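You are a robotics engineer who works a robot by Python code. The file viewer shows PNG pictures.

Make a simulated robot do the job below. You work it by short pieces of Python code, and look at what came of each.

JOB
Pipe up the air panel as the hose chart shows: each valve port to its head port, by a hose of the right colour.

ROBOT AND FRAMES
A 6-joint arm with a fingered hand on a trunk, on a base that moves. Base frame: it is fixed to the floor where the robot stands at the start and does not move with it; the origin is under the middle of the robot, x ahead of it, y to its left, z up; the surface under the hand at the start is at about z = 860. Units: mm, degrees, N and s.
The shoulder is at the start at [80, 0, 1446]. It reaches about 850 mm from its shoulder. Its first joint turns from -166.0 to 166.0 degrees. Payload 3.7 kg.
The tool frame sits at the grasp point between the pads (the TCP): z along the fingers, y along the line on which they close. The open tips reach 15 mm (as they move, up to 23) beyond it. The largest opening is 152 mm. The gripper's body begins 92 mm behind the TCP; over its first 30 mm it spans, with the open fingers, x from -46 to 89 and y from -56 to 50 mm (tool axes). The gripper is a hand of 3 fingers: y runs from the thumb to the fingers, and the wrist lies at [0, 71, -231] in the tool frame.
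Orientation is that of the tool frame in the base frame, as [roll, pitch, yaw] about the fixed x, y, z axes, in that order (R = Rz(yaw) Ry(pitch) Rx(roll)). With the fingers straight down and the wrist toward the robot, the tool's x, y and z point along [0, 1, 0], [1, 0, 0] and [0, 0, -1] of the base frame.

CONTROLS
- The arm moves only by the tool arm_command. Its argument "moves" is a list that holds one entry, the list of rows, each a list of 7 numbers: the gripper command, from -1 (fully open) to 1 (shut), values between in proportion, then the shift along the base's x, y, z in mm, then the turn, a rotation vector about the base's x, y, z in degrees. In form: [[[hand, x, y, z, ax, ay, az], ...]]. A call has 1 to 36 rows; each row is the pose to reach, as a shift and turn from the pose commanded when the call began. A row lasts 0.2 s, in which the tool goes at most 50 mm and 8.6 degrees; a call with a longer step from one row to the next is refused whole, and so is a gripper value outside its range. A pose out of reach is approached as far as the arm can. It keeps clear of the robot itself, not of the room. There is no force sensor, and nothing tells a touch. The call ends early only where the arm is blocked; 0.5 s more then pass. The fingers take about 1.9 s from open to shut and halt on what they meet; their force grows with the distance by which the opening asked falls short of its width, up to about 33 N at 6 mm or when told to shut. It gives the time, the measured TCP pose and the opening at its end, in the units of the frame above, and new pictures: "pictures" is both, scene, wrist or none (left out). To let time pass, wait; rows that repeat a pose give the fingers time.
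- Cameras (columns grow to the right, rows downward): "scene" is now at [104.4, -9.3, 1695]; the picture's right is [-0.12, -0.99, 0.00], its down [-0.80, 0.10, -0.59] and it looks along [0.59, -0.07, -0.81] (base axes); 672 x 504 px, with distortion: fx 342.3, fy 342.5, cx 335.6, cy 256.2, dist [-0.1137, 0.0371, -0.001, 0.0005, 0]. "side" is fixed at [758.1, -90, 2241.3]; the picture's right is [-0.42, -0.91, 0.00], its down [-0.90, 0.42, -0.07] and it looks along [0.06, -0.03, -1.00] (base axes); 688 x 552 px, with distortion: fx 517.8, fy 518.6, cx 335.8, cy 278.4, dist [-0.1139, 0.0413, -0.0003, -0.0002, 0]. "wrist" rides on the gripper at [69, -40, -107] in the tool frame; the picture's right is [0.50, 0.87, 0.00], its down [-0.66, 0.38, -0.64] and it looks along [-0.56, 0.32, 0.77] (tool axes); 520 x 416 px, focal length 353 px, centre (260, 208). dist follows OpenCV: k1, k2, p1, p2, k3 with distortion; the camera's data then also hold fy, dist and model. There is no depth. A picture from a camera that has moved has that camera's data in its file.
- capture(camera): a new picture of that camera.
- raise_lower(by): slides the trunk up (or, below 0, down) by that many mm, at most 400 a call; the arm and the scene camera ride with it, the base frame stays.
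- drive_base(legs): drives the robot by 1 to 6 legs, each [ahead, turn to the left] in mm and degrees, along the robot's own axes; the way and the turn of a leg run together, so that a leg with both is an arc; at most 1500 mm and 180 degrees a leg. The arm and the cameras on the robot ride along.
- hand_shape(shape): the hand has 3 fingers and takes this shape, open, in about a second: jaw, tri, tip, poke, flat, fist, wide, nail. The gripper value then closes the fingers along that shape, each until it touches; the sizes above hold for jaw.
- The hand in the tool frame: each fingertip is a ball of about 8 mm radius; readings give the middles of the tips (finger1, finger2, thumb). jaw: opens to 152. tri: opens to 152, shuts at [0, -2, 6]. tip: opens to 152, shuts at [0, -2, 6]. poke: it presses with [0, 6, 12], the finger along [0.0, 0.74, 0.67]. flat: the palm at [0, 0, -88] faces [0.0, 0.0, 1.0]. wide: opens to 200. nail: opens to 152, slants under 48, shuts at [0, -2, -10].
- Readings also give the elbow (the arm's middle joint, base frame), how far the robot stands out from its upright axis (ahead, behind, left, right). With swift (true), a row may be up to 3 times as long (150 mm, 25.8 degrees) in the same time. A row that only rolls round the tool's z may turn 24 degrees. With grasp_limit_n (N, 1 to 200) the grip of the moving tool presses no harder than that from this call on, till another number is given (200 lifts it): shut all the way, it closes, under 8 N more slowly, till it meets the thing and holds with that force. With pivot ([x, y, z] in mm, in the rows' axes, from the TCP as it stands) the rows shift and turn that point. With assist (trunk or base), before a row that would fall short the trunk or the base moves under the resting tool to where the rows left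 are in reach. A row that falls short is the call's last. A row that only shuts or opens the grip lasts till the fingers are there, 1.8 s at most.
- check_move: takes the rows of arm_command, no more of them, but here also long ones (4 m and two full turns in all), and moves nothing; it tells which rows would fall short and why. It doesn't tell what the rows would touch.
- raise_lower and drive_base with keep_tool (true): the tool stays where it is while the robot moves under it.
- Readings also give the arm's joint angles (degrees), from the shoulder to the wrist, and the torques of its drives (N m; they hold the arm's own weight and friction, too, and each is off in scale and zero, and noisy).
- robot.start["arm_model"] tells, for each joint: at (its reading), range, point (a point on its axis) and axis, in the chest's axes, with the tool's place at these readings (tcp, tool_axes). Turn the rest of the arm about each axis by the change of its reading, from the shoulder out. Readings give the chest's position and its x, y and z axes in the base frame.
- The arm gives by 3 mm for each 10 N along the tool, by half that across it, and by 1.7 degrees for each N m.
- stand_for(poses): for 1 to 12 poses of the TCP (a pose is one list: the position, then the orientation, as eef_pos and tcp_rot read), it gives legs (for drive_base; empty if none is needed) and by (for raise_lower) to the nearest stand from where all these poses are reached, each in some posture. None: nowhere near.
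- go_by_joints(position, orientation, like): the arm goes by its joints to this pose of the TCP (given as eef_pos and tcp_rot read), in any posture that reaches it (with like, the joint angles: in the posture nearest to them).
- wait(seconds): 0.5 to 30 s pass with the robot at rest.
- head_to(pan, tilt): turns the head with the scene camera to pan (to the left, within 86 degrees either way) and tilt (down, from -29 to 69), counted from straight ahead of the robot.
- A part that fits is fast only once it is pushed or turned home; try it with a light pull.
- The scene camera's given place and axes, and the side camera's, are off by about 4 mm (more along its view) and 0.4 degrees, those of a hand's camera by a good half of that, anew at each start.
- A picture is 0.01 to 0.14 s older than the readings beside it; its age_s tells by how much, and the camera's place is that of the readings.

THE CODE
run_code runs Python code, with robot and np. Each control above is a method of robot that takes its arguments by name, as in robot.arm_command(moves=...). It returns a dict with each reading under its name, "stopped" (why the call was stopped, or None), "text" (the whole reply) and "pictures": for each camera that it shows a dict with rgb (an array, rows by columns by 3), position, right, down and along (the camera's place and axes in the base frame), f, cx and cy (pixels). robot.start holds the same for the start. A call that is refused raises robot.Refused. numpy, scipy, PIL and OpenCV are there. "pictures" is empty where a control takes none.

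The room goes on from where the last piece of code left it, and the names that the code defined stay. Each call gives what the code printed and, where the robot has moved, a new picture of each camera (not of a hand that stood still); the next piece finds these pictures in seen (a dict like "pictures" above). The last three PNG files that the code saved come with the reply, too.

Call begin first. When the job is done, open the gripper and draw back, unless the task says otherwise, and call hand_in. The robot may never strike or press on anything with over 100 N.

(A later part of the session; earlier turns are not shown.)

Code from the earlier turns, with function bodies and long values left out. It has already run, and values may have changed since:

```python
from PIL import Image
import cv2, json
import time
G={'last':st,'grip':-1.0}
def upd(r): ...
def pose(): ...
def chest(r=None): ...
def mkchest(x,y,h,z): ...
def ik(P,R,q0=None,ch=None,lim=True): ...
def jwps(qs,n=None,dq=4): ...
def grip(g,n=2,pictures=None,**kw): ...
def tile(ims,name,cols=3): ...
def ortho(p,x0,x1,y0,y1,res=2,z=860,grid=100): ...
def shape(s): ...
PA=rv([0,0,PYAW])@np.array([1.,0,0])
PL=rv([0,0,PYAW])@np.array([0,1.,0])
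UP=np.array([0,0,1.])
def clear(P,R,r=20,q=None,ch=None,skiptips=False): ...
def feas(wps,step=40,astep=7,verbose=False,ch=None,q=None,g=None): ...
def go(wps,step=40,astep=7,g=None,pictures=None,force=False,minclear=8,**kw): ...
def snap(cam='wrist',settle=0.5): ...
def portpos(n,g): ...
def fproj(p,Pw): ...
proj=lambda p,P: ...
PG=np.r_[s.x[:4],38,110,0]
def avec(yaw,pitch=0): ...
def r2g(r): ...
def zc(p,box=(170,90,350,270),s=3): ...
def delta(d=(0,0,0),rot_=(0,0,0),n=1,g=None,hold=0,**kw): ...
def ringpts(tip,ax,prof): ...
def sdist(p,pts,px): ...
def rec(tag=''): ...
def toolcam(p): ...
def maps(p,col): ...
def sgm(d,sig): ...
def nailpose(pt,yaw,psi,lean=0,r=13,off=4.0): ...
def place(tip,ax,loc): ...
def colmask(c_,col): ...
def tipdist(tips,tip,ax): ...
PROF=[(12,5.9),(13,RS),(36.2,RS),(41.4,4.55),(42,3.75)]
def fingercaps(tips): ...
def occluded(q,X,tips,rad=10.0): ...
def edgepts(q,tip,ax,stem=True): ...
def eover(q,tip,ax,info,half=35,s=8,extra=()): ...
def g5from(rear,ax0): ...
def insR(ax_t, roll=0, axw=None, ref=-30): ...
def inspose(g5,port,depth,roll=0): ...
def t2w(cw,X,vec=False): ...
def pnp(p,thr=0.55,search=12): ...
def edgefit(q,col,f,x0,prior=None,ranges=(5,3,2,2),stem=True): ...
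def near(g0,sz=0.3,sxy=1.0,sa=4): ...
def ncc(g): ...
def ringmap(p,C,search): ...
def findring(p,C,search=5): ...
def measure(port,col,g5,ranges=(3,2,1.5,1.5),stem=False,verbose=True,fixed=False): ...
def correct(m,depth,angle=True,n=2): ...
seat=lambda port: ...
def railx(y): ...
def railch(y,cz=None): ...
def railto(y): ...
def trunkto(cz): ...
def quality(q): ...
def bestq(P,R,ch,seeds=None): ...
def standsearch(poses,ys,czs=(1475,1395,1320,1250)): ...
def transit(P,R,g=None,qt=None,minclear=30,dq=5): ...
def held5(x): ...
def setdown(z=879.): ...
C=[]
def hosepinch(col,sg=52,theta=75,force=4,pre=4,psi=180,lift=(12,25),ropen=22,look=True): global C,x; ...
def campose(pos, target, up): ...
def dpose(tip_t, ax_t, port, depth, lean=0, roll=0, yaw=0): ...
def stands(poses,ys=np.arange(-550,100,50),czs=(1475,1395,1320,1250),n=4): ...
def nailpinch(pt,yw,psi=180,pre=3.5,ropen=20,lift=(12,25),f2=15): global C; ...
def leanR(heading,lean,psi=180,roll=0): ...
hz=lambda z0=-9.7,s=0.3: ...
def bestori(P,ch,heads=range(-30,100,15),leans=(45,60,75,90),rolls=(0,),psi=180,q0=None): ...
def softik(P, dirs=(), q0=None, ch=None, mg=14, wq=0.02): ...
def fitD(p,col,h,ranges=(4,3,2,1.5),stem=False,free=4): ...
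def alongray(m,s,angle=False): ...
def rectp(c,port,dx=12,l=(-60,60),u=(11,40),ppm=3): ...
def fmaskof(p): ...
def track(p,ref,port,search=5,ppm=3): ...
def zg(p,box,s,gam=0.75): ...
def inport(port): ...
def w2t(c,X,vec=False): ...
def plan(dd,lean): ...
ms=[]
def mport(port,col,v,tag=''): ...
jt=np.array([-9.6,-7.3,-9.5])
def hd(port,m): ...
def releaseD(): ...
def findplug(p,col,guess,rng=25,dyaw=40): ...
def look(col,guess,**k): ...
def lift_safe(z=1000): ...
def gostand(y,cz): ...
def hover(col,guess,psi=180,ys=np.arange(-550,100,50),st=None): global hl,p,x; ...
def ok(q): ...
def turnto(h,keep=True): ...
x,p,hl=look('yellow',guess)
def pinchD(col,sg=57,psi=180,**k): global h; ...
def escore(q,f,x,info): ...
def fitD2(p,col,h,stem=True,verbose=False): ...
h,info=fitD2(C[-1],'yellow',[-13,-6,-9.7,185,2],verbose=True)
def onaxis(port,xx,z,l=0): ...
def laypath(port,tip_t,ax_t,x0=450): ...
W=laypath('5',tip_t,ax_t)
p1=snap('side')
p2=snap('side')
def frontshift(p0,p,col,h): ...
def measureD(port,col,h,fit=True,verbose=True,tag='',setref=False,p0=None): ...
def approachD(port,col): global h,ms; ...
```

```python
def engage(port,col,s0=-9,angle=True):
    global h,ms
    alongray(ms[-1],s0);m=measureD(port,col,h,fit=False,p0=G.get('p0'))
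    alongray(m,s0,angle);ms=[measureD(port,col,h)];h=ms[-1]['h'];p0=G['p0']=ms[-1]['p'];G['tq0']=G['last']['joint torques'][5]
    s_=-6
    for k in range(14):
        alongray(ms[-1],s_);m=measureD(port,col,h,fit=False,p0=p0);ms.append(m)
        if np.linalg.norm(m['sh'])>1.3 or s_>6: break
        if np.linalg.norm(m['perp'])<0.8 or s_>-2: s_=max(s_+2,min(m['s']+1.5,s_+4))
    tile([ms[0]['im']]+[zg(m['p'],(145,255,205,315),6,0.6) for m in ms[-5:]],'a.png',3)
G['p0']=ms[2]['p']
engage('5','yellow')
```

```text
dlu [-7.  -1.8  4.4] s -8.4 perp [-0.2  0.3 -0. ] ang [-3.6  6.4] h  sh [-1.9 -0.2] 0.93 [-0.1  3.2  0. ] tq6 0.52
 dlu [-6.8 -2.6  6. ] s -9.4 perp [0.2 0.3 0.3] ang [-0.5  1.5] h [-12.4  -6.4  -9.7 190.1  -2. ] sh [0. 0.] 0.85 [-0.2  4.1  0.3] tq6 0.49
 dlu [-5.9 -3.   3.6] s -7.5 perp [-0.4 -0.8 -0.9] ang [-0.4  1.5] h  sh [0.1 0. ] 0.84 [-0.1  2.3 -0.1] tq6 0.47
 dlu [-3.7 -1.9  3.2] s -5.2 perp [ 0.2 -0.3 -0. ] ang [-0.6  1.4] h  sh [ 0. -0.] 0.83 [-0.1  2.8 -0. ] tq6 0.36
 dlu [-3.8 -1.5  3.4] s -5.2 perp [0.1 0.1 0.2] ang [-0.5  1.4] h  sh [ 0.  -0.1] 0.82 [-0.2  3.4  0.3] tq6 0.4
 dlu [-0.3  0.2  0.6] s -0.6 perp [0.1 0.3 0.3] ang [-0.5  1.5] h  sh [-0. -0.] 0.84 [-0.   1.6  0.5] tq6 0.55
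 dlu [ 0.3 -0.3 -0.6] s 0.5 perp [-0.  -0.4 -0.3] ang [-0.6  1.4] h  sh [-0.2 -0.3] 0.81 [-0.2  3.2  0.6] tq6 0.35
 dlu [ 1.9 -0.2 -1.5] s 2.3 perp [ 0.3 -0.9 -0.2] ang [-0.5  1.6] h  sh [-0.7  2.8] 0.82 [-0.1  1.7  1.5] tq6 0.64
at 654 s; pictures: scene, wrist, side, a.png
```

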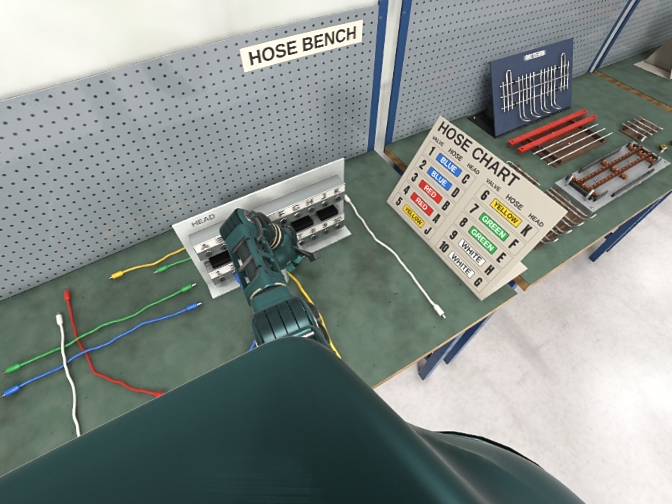

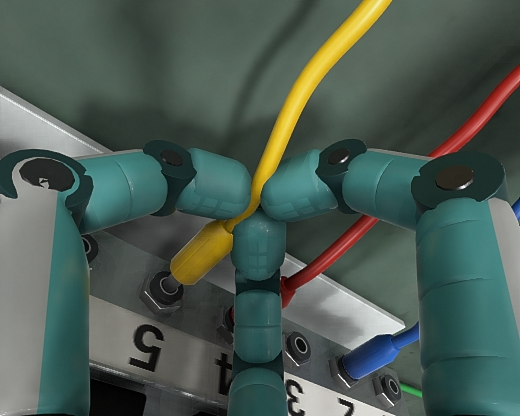

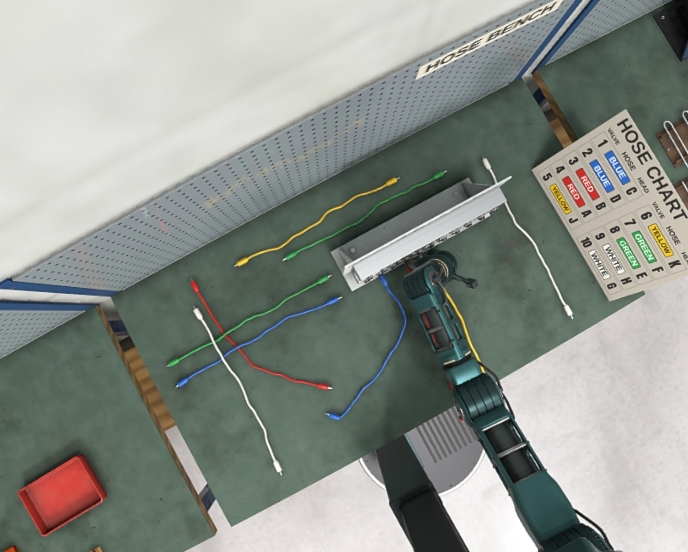

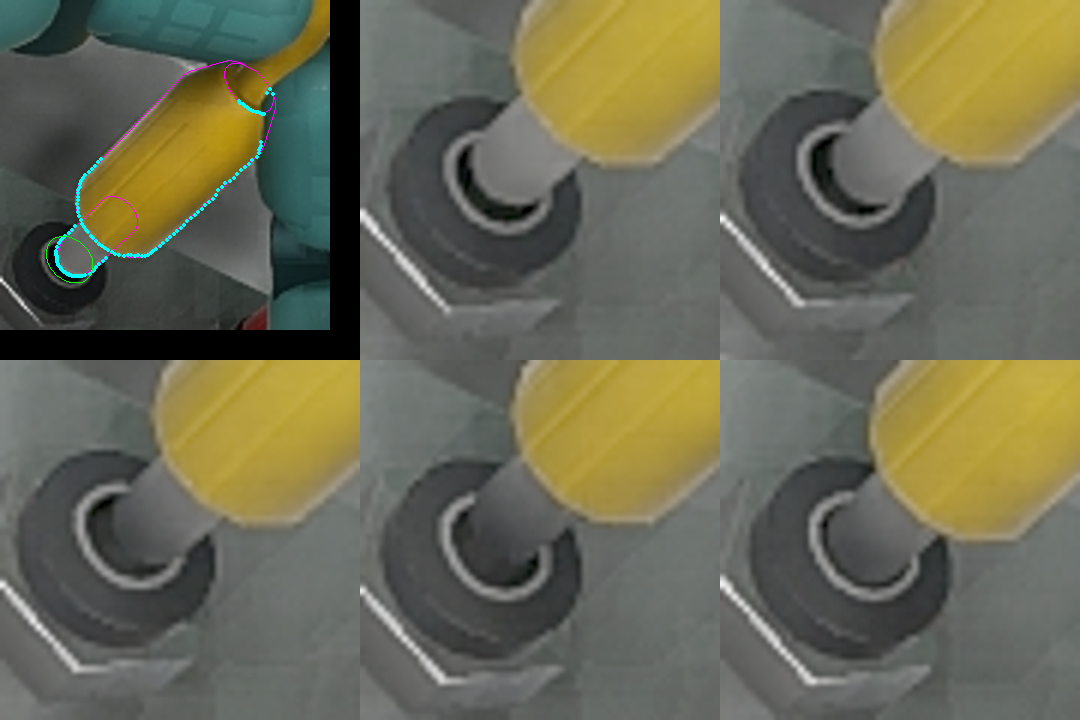

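```python
def mport(port,col,v,tag=''):
    p=snap();cw,d,sc,_=track(p,G['ref'],port);best=None
    for v0 in (v,np.r_[min(v[0]+4,10),v[1:]],np.r_[v[0],0,0]):
        try: v1,info=edgefit(cw,col,inport(port),v0,ranges=(4,3,2,1.5),stem=False)
        except Exception: continue
        s_=escore(cw,inport(port),v1,info)
        if best is None or s_>best[0]: best=(s_,v1,info)
    _,v,info=best;tp,ax=inport(port)(v);j=t2w(cw,jt)-portpos(port,PG);e=np.array([j@PA+42,j@PL,j[2]])
    print(tag,'v',v.round(1),'hand',e.round(1),'trk',round(sc,2),'clr',clear(*pose(),10)[0],'tq',G['last']['joint torques'][3:],G['last']['grip_width'])
    return dict(p=p,v=v,e=e,im=eover(cw,tp,ax,info,half=55,s=3),cw=cw,tq=G['last']['joint torques'][5])
def pushD(port,col,lean=20,maxcmd=24):
    global ms,jt
    jt=h[:3].copy();grip(1,2,grasp_limit_n=25)
    ms=[mport(port,col,np.array([1.5,0,0]))];cmd=0;ln=0
    while cmd<maxcmd:
        e=ms[-1]['e'];lat=-(PL*np.clip(e[1],-2,2)+UP*np.clip(e[2],-2,2))*(0.8 if cmd==0 else 0.3)
        st=1.5 if cmd==0 else 2.5;dl=0 if cmd==0 else min(4,lean-ln)
        if clear(pose()[0]+PA*st,pose()[1],10)[0]<2 and dl<4: dl=4
        delta(PA*st+lat,-PL*dl,n=2,pivot=list(map(float,pose()[1]@jt)));cmd+=st;ln+=dl
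        ms.append(mport(port,col,ms[-1]['v']+[0.7,0,0],tag='cmd %.1f'%cmd));v=ms[-1]['v']
        if v[0]>8.8 or abs(v[1:]).max()>9: break
    ok_=ms[-1]['v'][0]>8.8;n1=len(ms)
    if ok_:
        for dd in (2,-13,4):
            delta(PA*dd,n=max(2,int(abs(dd)/3)));ms.append(mport(port,col,ms[-1]['v'],tag='test %d'%dd))
    sel=[ms[0],ms[max(0,n1-2)],ms[n1-1]]+ms[n1:] if ok_ else ms[-6:]
    tile([zg(m['p'],(145,205,255,315),3) for m in sel],'a.png',3);return ok_ and ms[-2]['v'][0]>8.5
print(pushD('5','yellow'))
```

```text
v [ 3.1 -2.3  5.9] hand [ 2.1  0.3 -2.6] trk 0.82 clr 8.3 tq [3.38, 0.19, 0.66, 0.19] 5.1
cmd 1.5 v [2.2 0.1 0.1] hand [ 3.1  0.8 -2.1] trk 0.83 clr 8.5 tq [3.59, 0.1, 0.88, 0.3] 5.1
cmd 4.0 v [ 4.1 -2.3  2.4] hand [ 4.1  1.2 -0.8] trk 0.82 clr 9.7 tq [4.43, -0.22, 1.35, 0.48] 5.4
cmd 6.5 v [ 4.6 -1.5  2.9] hand [ 6.2  1.4 -2.1] trk 0.91 clr 11.1 tq [4.02, -0.25, 1.61, 0.6] 5.4
cmd 9.0 v [ 5.9 -1.6  2.4] hand [ 7.   1.3 -1.1] trk 0.9 clr 12.3 tq [4.02, -0.25, 1.87, 0.69] 5.4
cmd 11.5 v [ 6.5 -0.5  2. ] hand [ 8.7  0.9 -1.3] trk 0.88 clr 14.3 tq [5.18, -0.36, 2.34, 0.96] 5.4
cmd 14.0 v [6.4 1.  2.3] hand [ 9.8  0.5 -1.8] trk 0.84 clr 14.6 tq [6.32, -0.25, 3.03, 1.15] 5.2
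cmd 16.5 v [14.6 -5.7 11.6] hand [11.8  0.3 -1.9] trk 0.81 clr 13.7 tq [6.13, -0.19, 3.61, 1.3] 5.3
test 2 v [12.4  4.9 -3. ] hand [14.2  0.3 -1.2] trk 0.83 clr 9.2 tq [4.93, -0.25, 3.05, 1.2] 5.2
test -13 v [10.6  3.9 -5.7] hand [11.3  0.9  1.1] trk 0.84 clr 13.9 tq [2.7, -0.44, -0.4, -0.15] 4.9
test 4 v [11.6  0.   0.6] hand [12.   0.6  0.8] trk 0.84 clr 12.3 tq [3.05, -0.38, 0.49, 0.18] 5.1
True
at 668 s; pictures: scene, wrist, side, a.png
```

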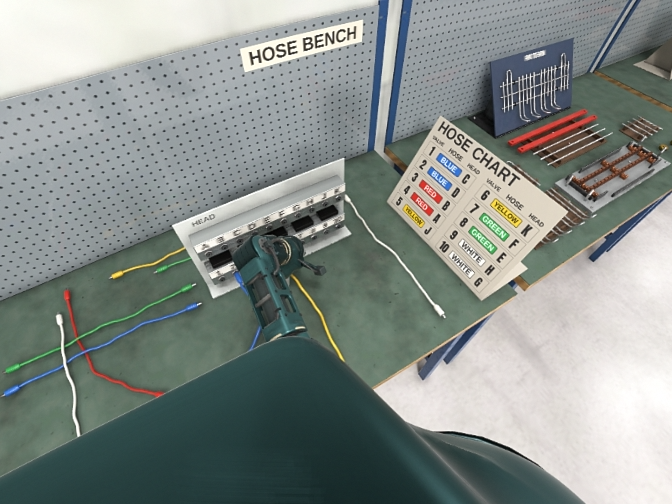

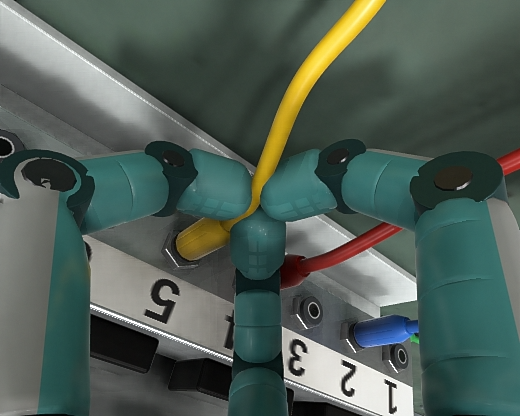

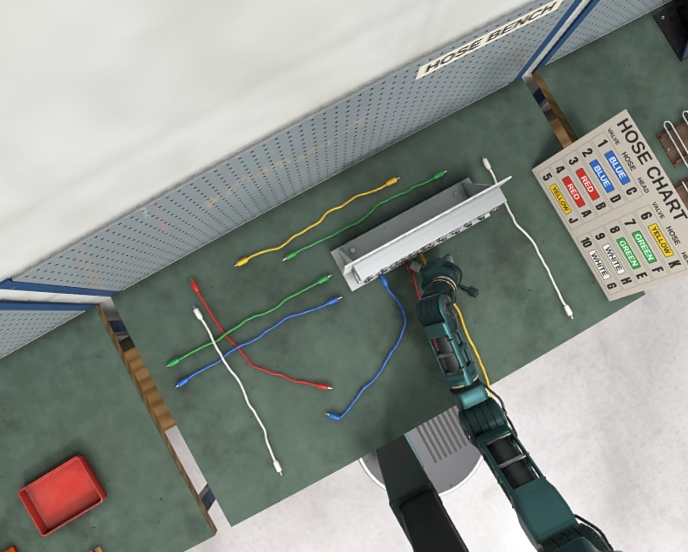

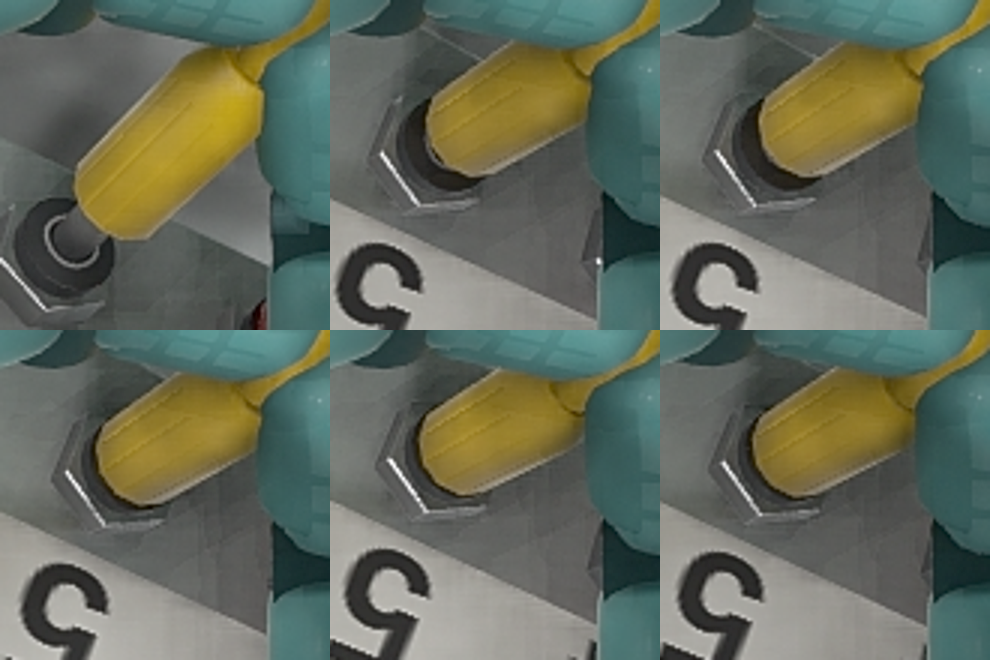

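```python
def depthfit(cw,port,col):
    L,_,fing=maps(cw,col);po=portpos(port,PG);u0=fproj(cw,po[None])[0];dr=fproj(cw,(po-PA*20)[None])[0]-u0;k=np.linalg.norm(dr)/20;dr/=np.linalg.norm(dr)
    px=np.mgrid[-26:27,-26:27].reshape(2,-1).T+np.round(u0);px=px[(px[:,0]>=0)&(px[:,0]<520)&(px[:,1]>=0)&(px[:,1]<416)]
    t=(px-u0)@dr;n_=np.abs((px-u0)@[dr[1],-dr[0]]);px=px[(t<14)&(n_<11)&(t>-22)];px=px[~fing[px[:,1].astype(int),px[:,0].astype(int)]]
    Lv=np.clip(L[px[:,1].astype(int),px[:,0].astype(int)]*1.3,0,1);ds=np.arange(-1,15,.25)
    sc=[np.mean((sgm(sdist(cw,ringpts(po+PA*d,PA,PROF),px),0.8)-Lv)**2) for d in ds];return float(ds[int(np.argmin(sc))])
print([depthfit(m['cw'],'5','yellow') for m in ms])
releaseD()
```

```text
[1.5, 2.25, 3.5, 4.0, 5.5, 6.5, 6.5, 8.25, 12.5, 13.0, 12.5]
at 671 s; pictures: scene, wrist, side
```

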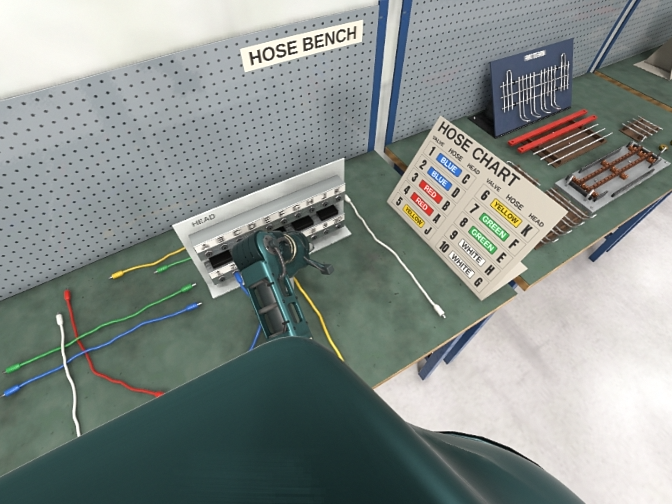

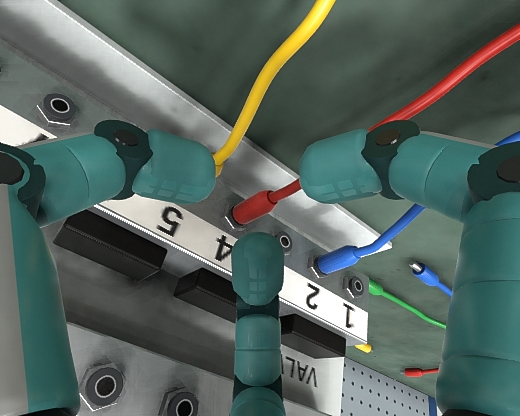

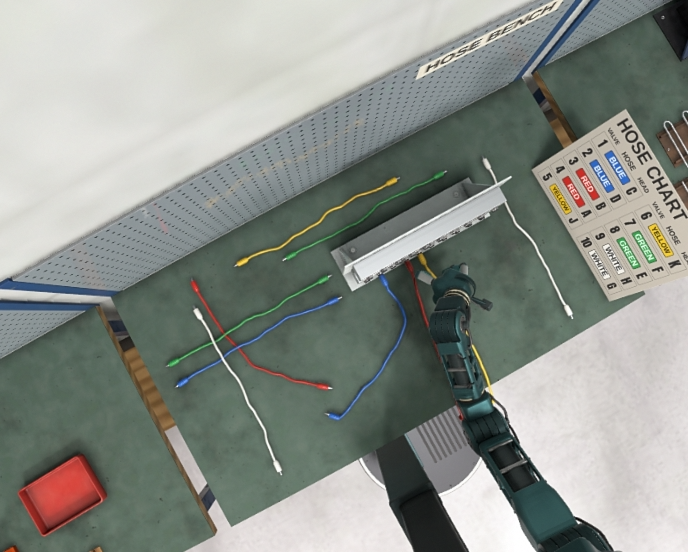

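```python
def stand2(poses,ys=(80,0,-100,-200,-300,-400,-500),hs=(-86.5,-60,-30,0),fws=(0,),czs=(1475,1395,1320,1250),n=5):
    out=[]
    for y in ys:
      for hd_ in hs:
        for fw in (fws if hd_>-50 else (0,)):
          for cz in czs:
            b=np.array([railx(y),y,0])+avec(hd_)*fw;ch=mkchest(b[0],b[1],hd_,cz);qs=[];s1=-(np.degrees(np.arctan2(poses[0][0][1]-b[1],poses[0][0][0]-b[0]))-hd_)
            for P,R in poses:
                if np.linalg.norm(P[:2]-b[:2])>900: break
                q=bestq(P,R,ch,seeds=[qs[-1]] if qs else [[s1,30,0,70,-30,-80,-100],[s1,30,0,70,0,-70,-160],[s1,30,0,70,30,-80,100]])
                if q is None: break
                qs.append(q)
            else: out.append((round(float(min(quality(q) for q in qs)),1),int(y),hd_,fw,cz,qs[0].round().tolist()))
    return sorted(out,key=lambda o:-(min(o[0],22)-o[3]*0.03-abs(o[2]+86.5)*0.03))[:n]
lift_safe(1030)
ps=snap('side');Image.fromarray(ortho(ps,300,1100,-750,480,res=1)).save('a.png')
g_=np.array([930,243,5.]);Pn,Rn=nailpose(g_[:2]-avec(g_[2])[:2]*40,g_[2],180)
t0=time.time();print(stand2([(Pn+[0,0,55],Rn),(Pn-avec(5)*16,Rn)],ys=(80,0),fws=(0,60,120)),time.time()-t0)
```

```text
[(4.4, 80, 0, 120, 1320, [-25.0, 51.0, 0.0, 49.0, -40.0, -111.0, -81.0])] 12.015417575836182
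at 673 s; pictures: scene, wrist, side, a.png
```

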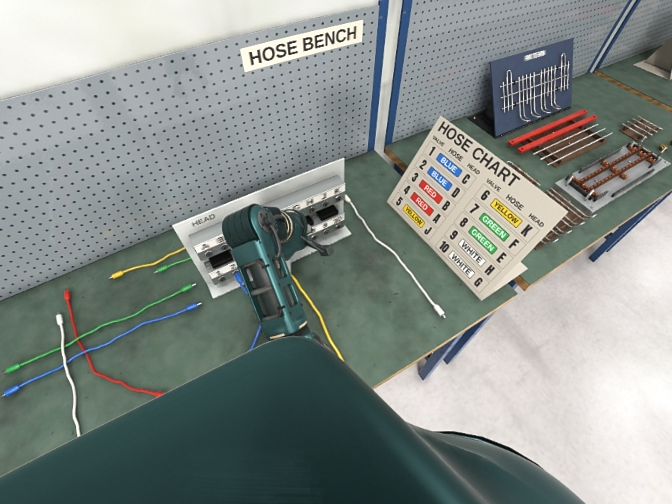

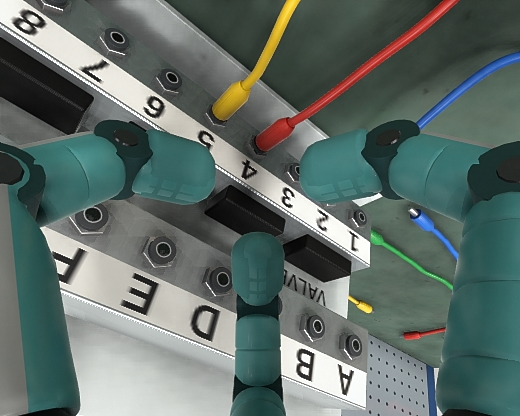

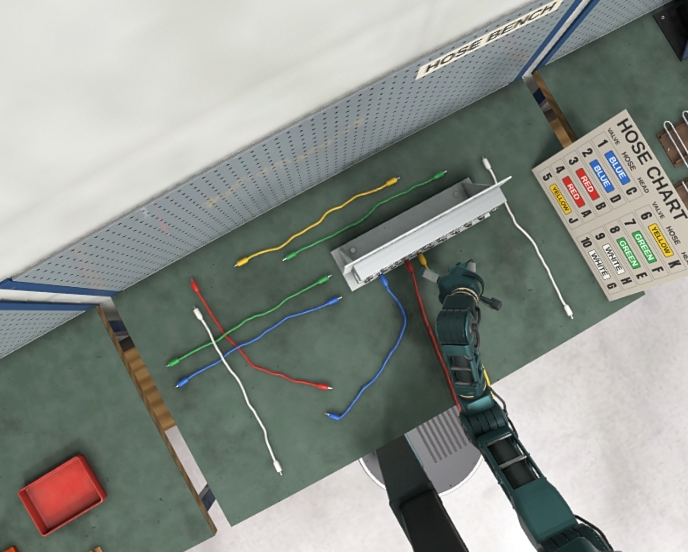

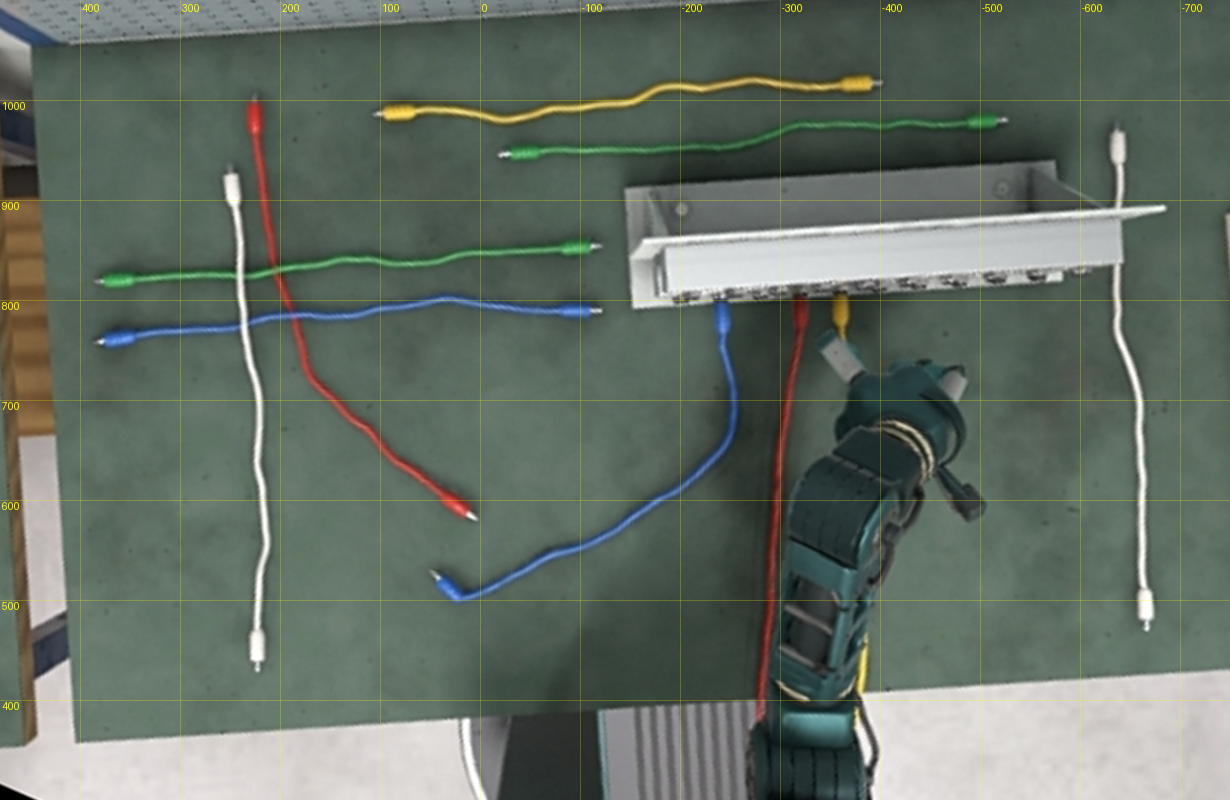

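```python
g_=np.array([430,223,180.]);Pn,Rn=nailpose(g_[:2]-avec(g_[2])[:2]*40,g_[2],120)
P2,R2=nailpose([565,300],112,120);P3,R3=nailpose([565,300],115,180)
print(stand2([(Pn+[0,0,55],Rn),(Pn-avec(180)*16,Rn),(P2,R2),(P3,R3)],ys=(0,-100,-200),hs=(-60,-30),czs=(1475,1395,1320)))
```

```text
[(18.6, -100, -30, 0, 1320, [-97.0, 17.0, 0.0, 112.0, -23.0, -95.0, -152.0]), (17.1, 0, -30, 0, 1475, [-87.0, -4.0, 0.0, 104.0, -19.0, -64.0, -150.0]), (16.2, 0, -30, 0, 1395, [-87.0, -1.0, 0.0, 119.0, -17.0, -81.0, -156.0]), (12.3, 0, -60, 0, 1395, [-116.0, 5.0, 0.0, 111.0, -16.0, -80.0, -157.0]), (10.6, 0, -60, 0, 1320, [-116.0, 11.0, 0.0, 122.0, -16.0, -95.0, -161.0])]
at 673 s; pictures: none, as the robot has not moved
```

```python
G['fw']=0
def travelpose():
    P,R=pose()
    if P[2]<1000: lift_safe(1000)
    trunkto(1475);q=np.array(G['last']['joint angles']);qt=np.array([np.clip(q[0],-100,100),12,0,112,-25,-75,np.clip(q[6],-140,-70)])
    w=jwps([qt],dq=6);go(w,step=45,astep=8,minclear=20)
def tostand(y,hd_=-86.5,fw=0,keep=False):
    bx,by,h0=G['last']['robot x, y, heading']
    if G['fw']: upd(robot.drive_base(legs=[[-float(G['fw']),0]]));G['fw']=0;bx,by,h0=G['last']['robot x, y, heading']
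    if abs(by-y)>20:
        if abs(h0+86.5)>8: turnto(-86.5,keep)
        railto(y)
    if abs(hd_-G['last']['robot x, y, heading'][2])>6: turnto(hd_,keep)
    if fw:
        r=upd(robot.drive_base(legs=[[float(fw),0]]));G['fw']=fw
        if r['stopped']: raise Exception(r['stopped'])
def hover(col,guess,psi,st,travel=True):
    global x,hl,p
    guess=np.array(guess,float);Pn,Rn=nailpose(guess[:2]-avec(guess[2])[:2]*40,guess[2],psi)
    if travel: travelpose()
    tostand(*st[:3])
    if G['last']['shape']!='nail': shape('nail')
    dz=G['last']['chest position'][2]-st[3]
    b=G['last']['robot x, y, heading'];s1=-(np.degrees(np.arctan2(Pn[1]-b[1],Pn[0]-b[0]))-b[2]);Ph=Pn+[0,0,55+max(dz,0)]
    qt=bestq(Ph,Rn,chest(),seeds=[[s1,30,0,70,-30,-80,-100],[s1,30,0,70,0,-70,-160],[s1,30,0,70,30,-80,100]])
    transit(Ph,Rn,g=r2g(34),qt=qt);trunkto(st[3]);grip(r2g(34),1,grasp_limit_n=200)
    if abs(pose()[0][2]-Pn[2]-55)>4: go([(Pn+[0,0,55],Rn)])
    x,p,hl=look(col,guess);print(G['last']['joint angles'],G['last']['robot x, y, heading'])
hover('white',[430,223,180],120,(-100,-30,0,1320))
```

```text
plug [427.7 220.7 179.9] 0.166 0.74
[-97.1, 17.2, 0.0, 111.8, -22.6, -94.7, -152.6] [194.5, -97.4, -30.6]
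at 686 s; pictures: scene, wrist, side, b.png
```

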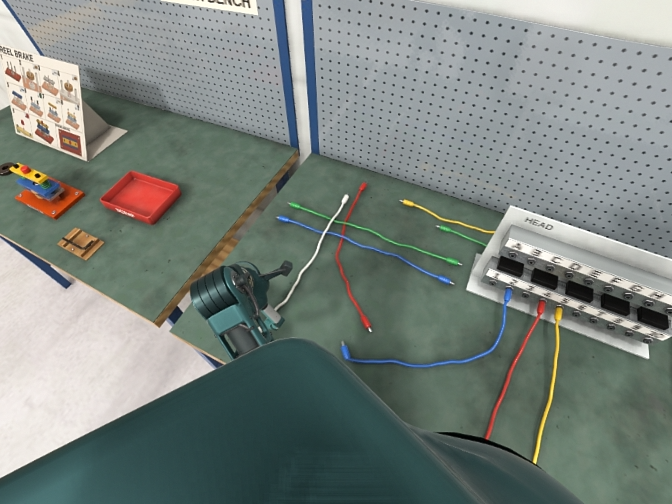

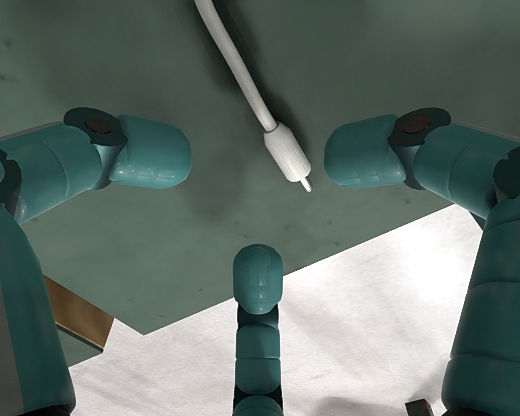

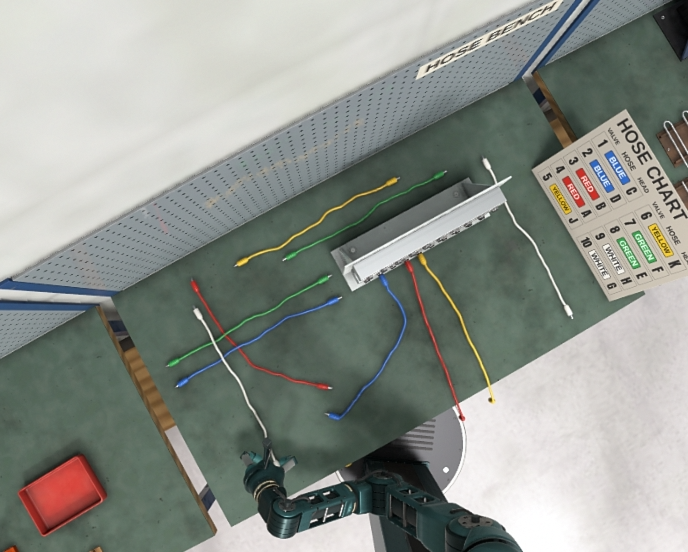

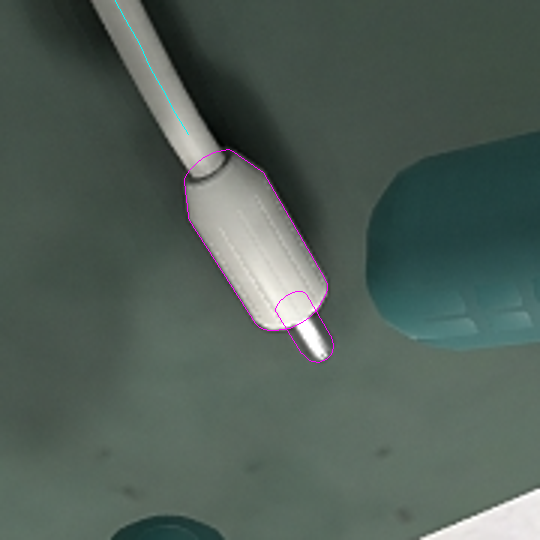

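```python
def sleevepinch(psi,sg=26,f2=8):
    pt=x[:2]-avec(x[2])[:2]*sg;nailpinch(pt,x[2],psi,ropen=25,lift=(15,),f2=f2)
sleevepinch(120)
P2,R2=nailpose([560,325],108,120)
Pm,Rm_=nailpose([480,285],140,120)
W=[(Pm+[0,0,25],Rm_),(P2+[0,0,20],R2),(P2+[0,0,1],R2)]
print(feas(W));go(W,step=15,astep=5,minclear=-5);rec('placed')
tile([zc(c_,(160,90,380,310),2) for c_ in C],'a.png',3)
```

```text
down [454.  224.6 858.1] 33.2 [ 22.1  11.9 -10.3 -21.   12.1  -9.9  -0.2 -24.9 -10.4]
shut [454.6 224.5 856.3] 18.8 [ 15.8   9.2 -10.7 -11.8   7.2 -11.7  -0.5 -15.8 -11.4]
lift [455.3 223.8 868.5] 17.5 [ 15.4   8.2 -11.1 -11.8   7.2 -11.7  -0.5 -15.8 -11.4]
firm [455.3 223.8 868.4] 15.5 [ 15.6   7.1 -10.7 -10.5   5.6 -12.1   0.5 -14.6 -10.9]
{'margin': 6.1, 'err': 8.4, 'maxjump': 29.9, 'q': array([-95.07,  64.14,   0.  ,   8.13, -37.83, -86.23, -66.36]), 'clear': (1.3, 'table', 'f1tip')}
Traceback (most recent call last):
  File "code145", line 8, in <module>
    print(feas(W));go(W,step=15,astep=5,minclear=-5);rec('placed')
                   ~~^^^^^^^^^^^^^^^^^^^^^^^^^^^^^^^
  File "code32", line 48, in go
    raise Exception('infeasible %s'%f)
Exception: infeasible {'margin': 3.2, 'err': 7.6, 'maxjump': 25.3, 'q': array([-95.07,  65.43,   0.  ,   5.16, -37.86, -84.85, -65.31]), 'clear': (1.3, 'table', 'f1tip')}
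at 694 s; pictures: scene, wrist, side, a.png
```

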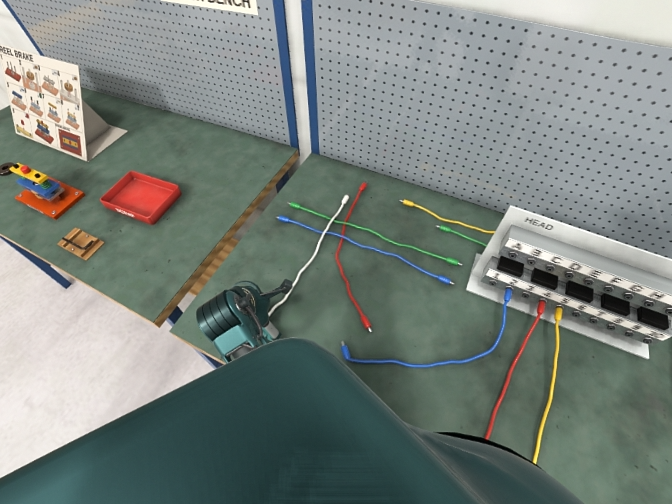

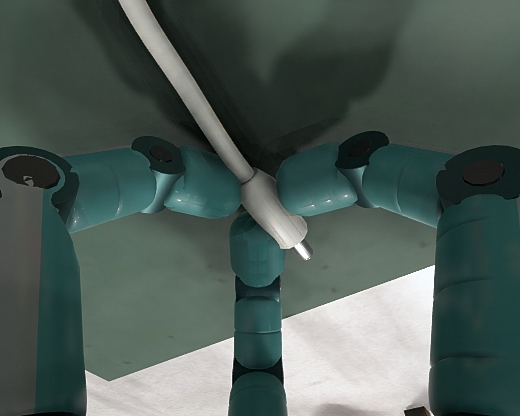

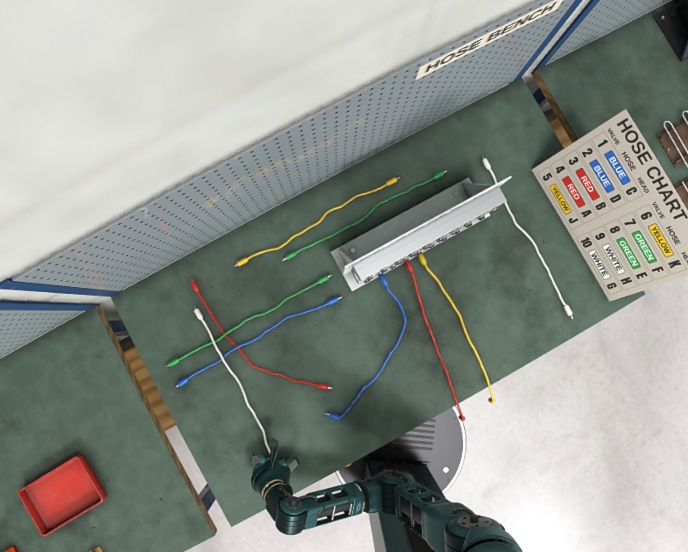

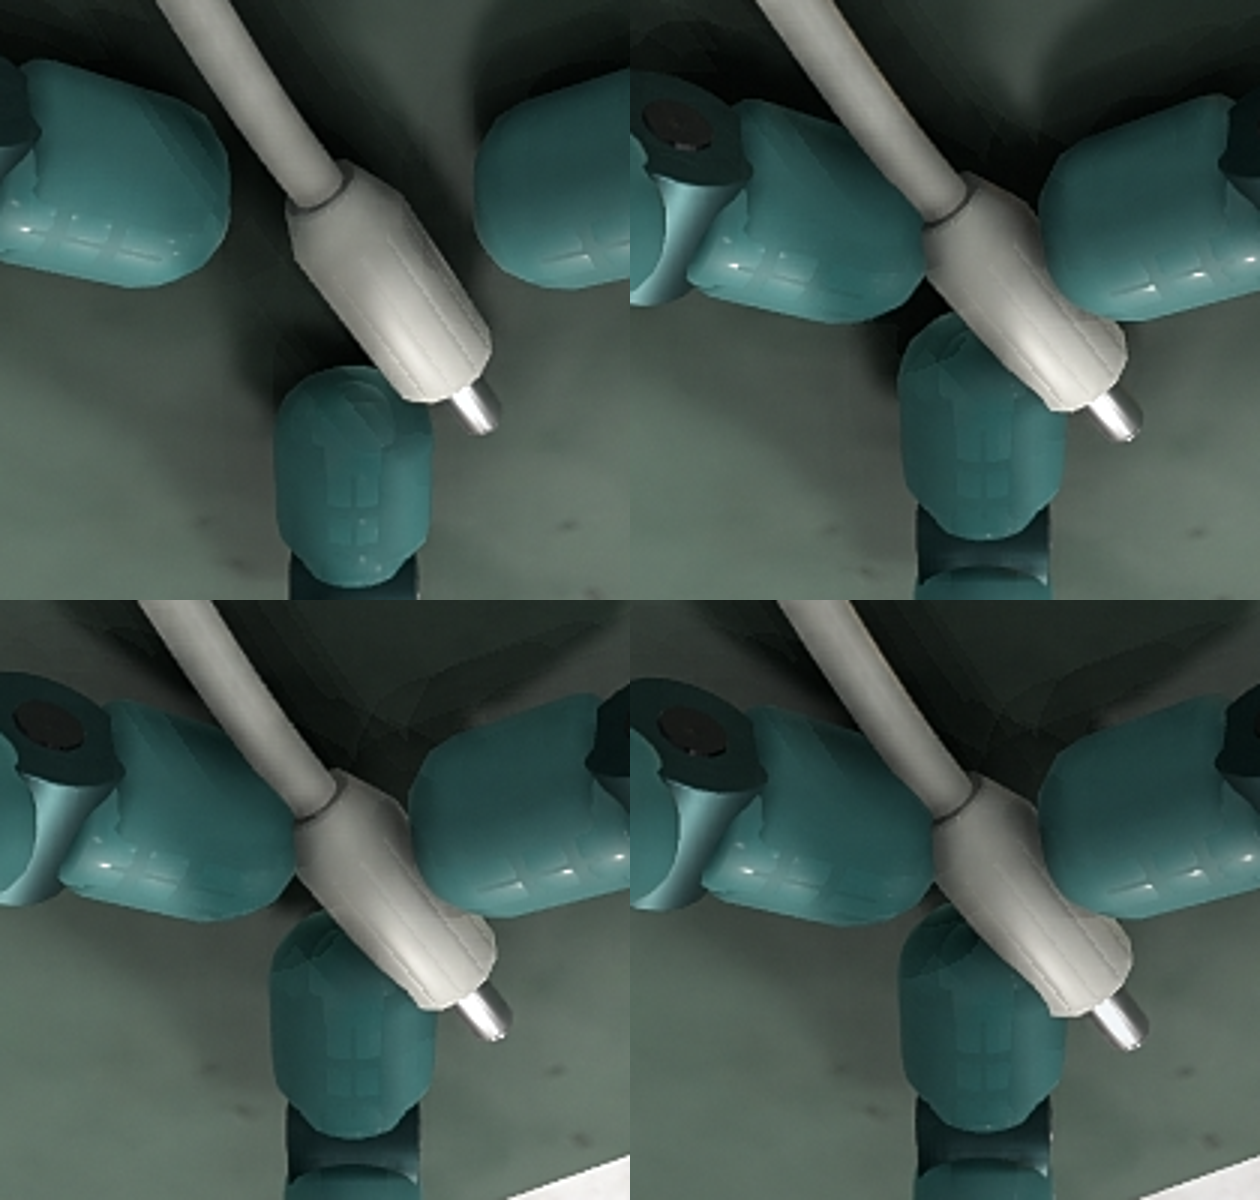

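```python
P2,R2=nailpose([515,305],112,120)
Pm,Rm_=nailpose([470,275],145,120)
W=[(Pm+[0,0,25],Rm_),(P2+[0,0,20],R2),(P2+[0,0,1],R2)]
print(feas(W));go(W,step=15,astep=5,minclear=-5);rec('placed')
grip(r2g(25),2);delta([0,0,45],n=3,g=r2g(34));rec('free')
tile([zc(c_,(130,20,390,320),2) for c_ in C[-2:]],'a.png',3)
```

```text
{'margin': 8.0, 'err': 0.0, 'maxjump': 7.9, 'q': array([ -98.69,   44.3 ,    0.  ,   50.44,  -39.55, -103.78,  -80.79]), 'clear': (1.3, 'table', 'f1tip')}
placed [518.7 306.3 859.2] 15.4 [ 15.6   7.1 -10.7 -10.5   5.6 -12.1   0.5 -14.6 -10.9]
free [516.9 305.6 903.7] 51.5 [ 28.7  17.1  -7.1 -29.3  16.5  -7.    0.  -34.7  -6.7]
at 701 s; pictures: scene, wrist, side, a.png
```

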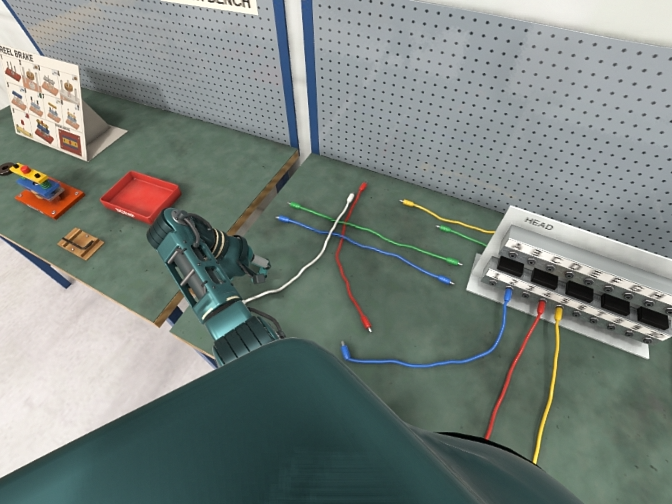

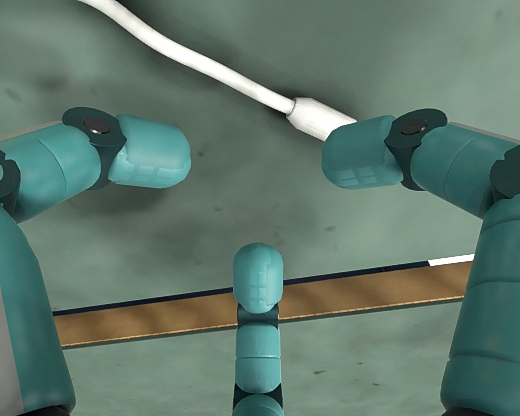

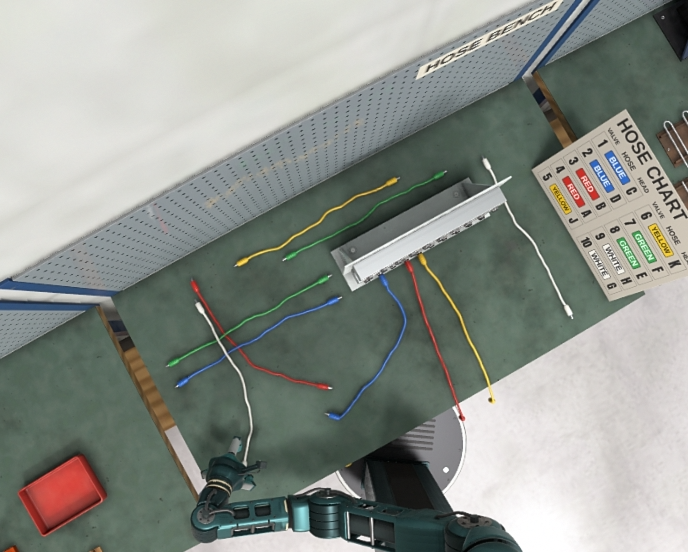

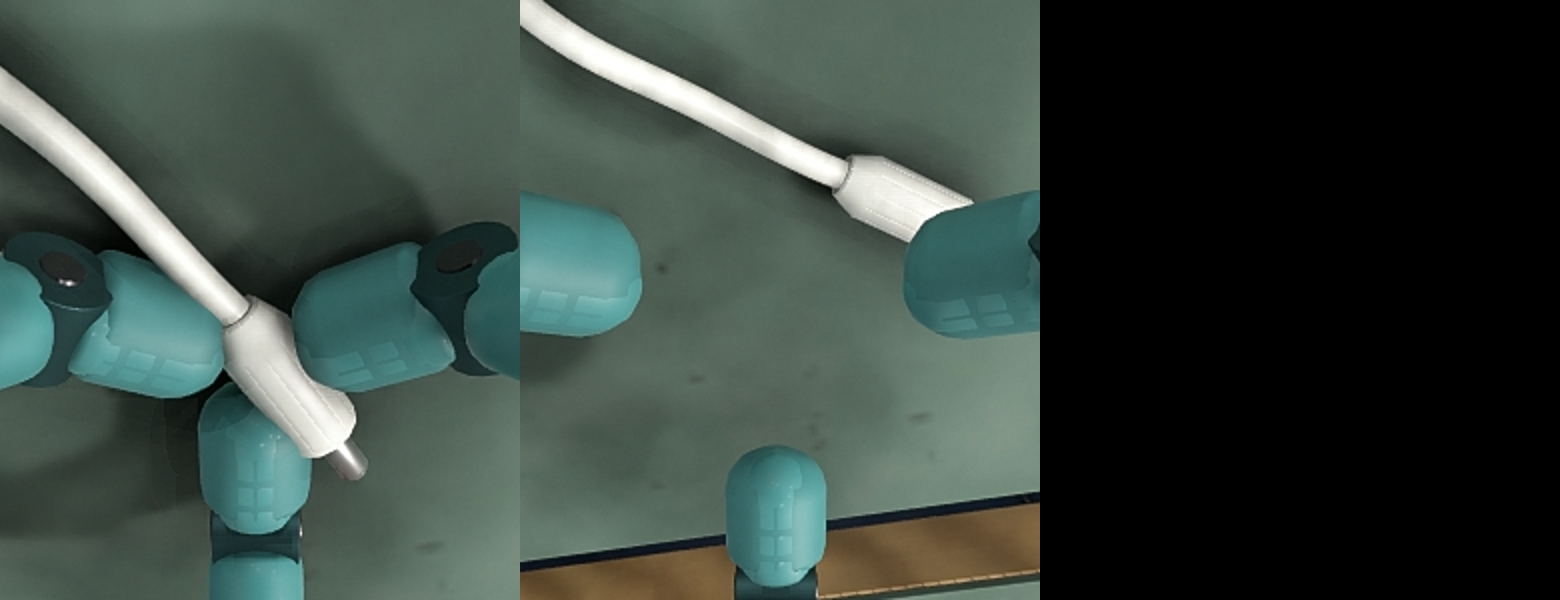

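```python
x,p,hl=look('white',[480,315,145])
def pinchposes(x,psi=180):
    Pn,Rn=nailpose(x[:2]-avec(x[2])[:2]*40,x[2],psi);return [(Pn+[0,0,55],Rn),(Pn-avec(x[2])*17,Rn)]
print(stand2(pinchposes(x),ys=(-100,-200),hs=(-30,0),fws=(0,80),czs=(1395,1320)))
```

```text
plug [466.2 312.8 148.9] 0.102 0.67
[(14.2, -200, -30, 80, 1395, [-107.0, 43.0, 0.0, 48.0, -14.0, -54.0, -158.0]), (10.1, -200, -30, 80, 1320, [-107.0, 44.0, 0.0, 63.0, -12.0, -69.0, -162.0]), (10.6, -200, 0, 80, 1395, [-77.0, 25.0, 0.0, 81.0, -12.0, -68.0, -161.0]), (7.6, -200, 0, 80, 1320, [-77.0, 29.0, 0.0, 92.0, -12.0, -82.0, -164.0]), (5.7, -100, -30, 80, 1395, [-103.0, 23.0, 0.0, 85.0, -9.0, -69.0, -166.0])]
at 703 s; pictures: scene, wrist, side, b.png
```

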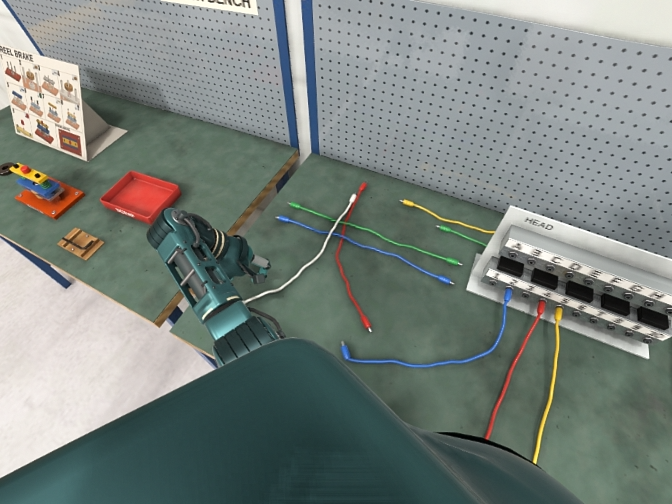

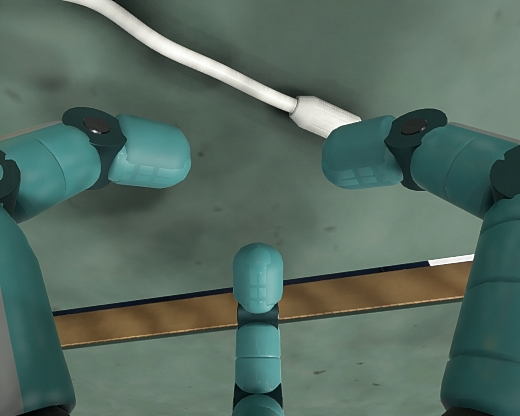

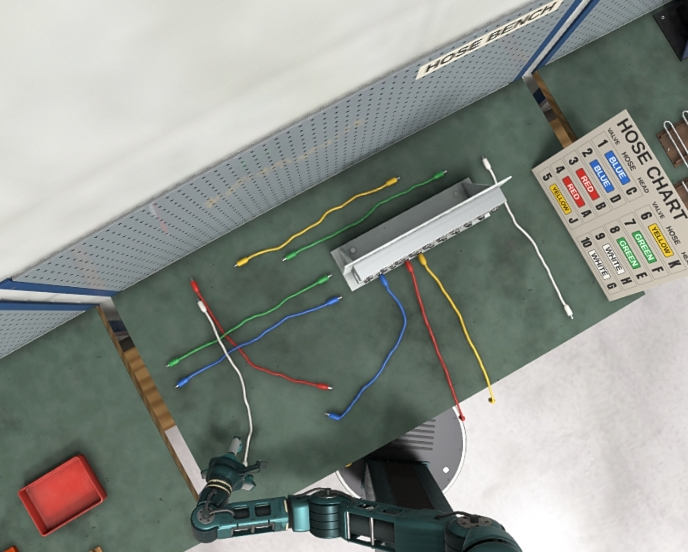

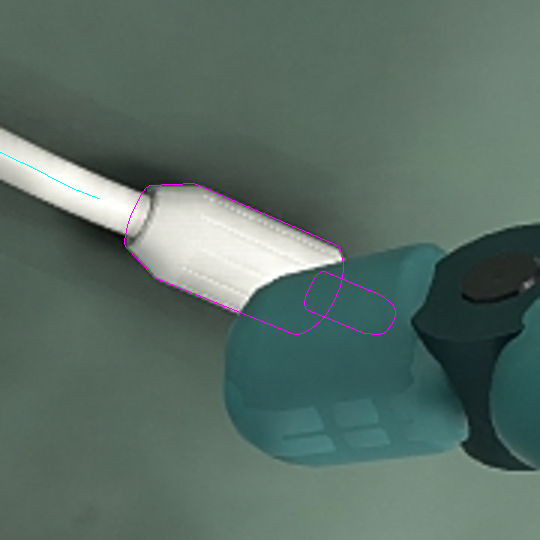

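```python
trunkto(1395);r=upd(robot.drive_base(legs=[[120,0]]));G['fw']=120;print(r['stopped'],G['last']['robot x, y, heading'])
pp=pinchposes(x);print([ik(P_,R_,[-105,30,0,70,-12,-60,-160])[0].round() for P_,R_ in pp])
transit(*pp[0],qt=ik(*pp[0],[-105,30,0,70,-12,-60,-160])[0]);x,p,hl=look('white',x);print(G['last']['joint angles'])
pinchD('white')
h,info=fitD2(C[-1],'white',[-13,-6,-9.7,185,2],verbose=True);tile([eover(toolcam(C[-1]),*held5(h),info,half=54,s=5)],'b.png',1)
```

```text
None [296.4, -161.1, -30.5]
[array([-108.,   25.,    0.,   82.,  -12.,  -69., -161.]), array([-106.,   23.,    0.,   73.,  -12.,  -58., -161.])]
plug [465.7 315.7 147.5] 0.177 0.67
[-107.8, 25.2, 0.0, 81.6, -12.5, -68.7, -161.4]
[513.27 284.37 865.5 ] [513.76 285.09 865.5 ] 145.11734524134974
down [512.2 284.1 857.5] 24.6 [ 17.2   9.7  -9.5 -17.2   9.5 -10.3   0.6 -19.8 -10.5]
shut [510.4 284.8 857.2] 9.7 [ 10.3   6.5 -10.7  -7.7   3.7  -9.6   0.2 -14.7 -10. ]
lift [509.9 281.1 867. ] 9.0 [ 10.5   6.3 -10.9  -6.8   3.5 -10.2   0.7 -14.5 -10. ]
lift [511.  282.7 891. ] 9.0 [ 10.5   6.3 -10.9  -6.8   3.5 -10.2   0.7 -14.5 -10. ]
firm [511.  282.7 891. ] 7.5 [  8.1   4.7 -12.2  -8.1   3.1 -10.7   0.2 -12.6 -11.2]
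[-13.9  -5.7  -9.7 186.7  -4.2] 0.241 [-12.1  -7.4  -9.7 183.4  -2.7] 0.42 71
[-18.5  -7.2  -9.7 181.5  14.3] 0.177 [-16.4  -7.3  -9.7 181.7  12.7] 0.39 75
32.6 [-13.8  -7.   -9.7 183.3   9.9]
5.7 [-11.3  -5.6  -9.7 185.9  -4.3]
34.5 [-13.9  -7.   -9.7 183.2   9.9]
35.5 [-13.3  -6.9  -9.7 183.6   9.2]
20.5 [-11.6  -6.5  -9.7 183.8   9.4]
15.7 [ -6.5 -12.9  -9.7 173.9  -4. ]
31.4 [-14.1  -7.   -9.7 183.1  10.3]
at 720 s; pictures: scene, wrist, side, a.png, b.png
```

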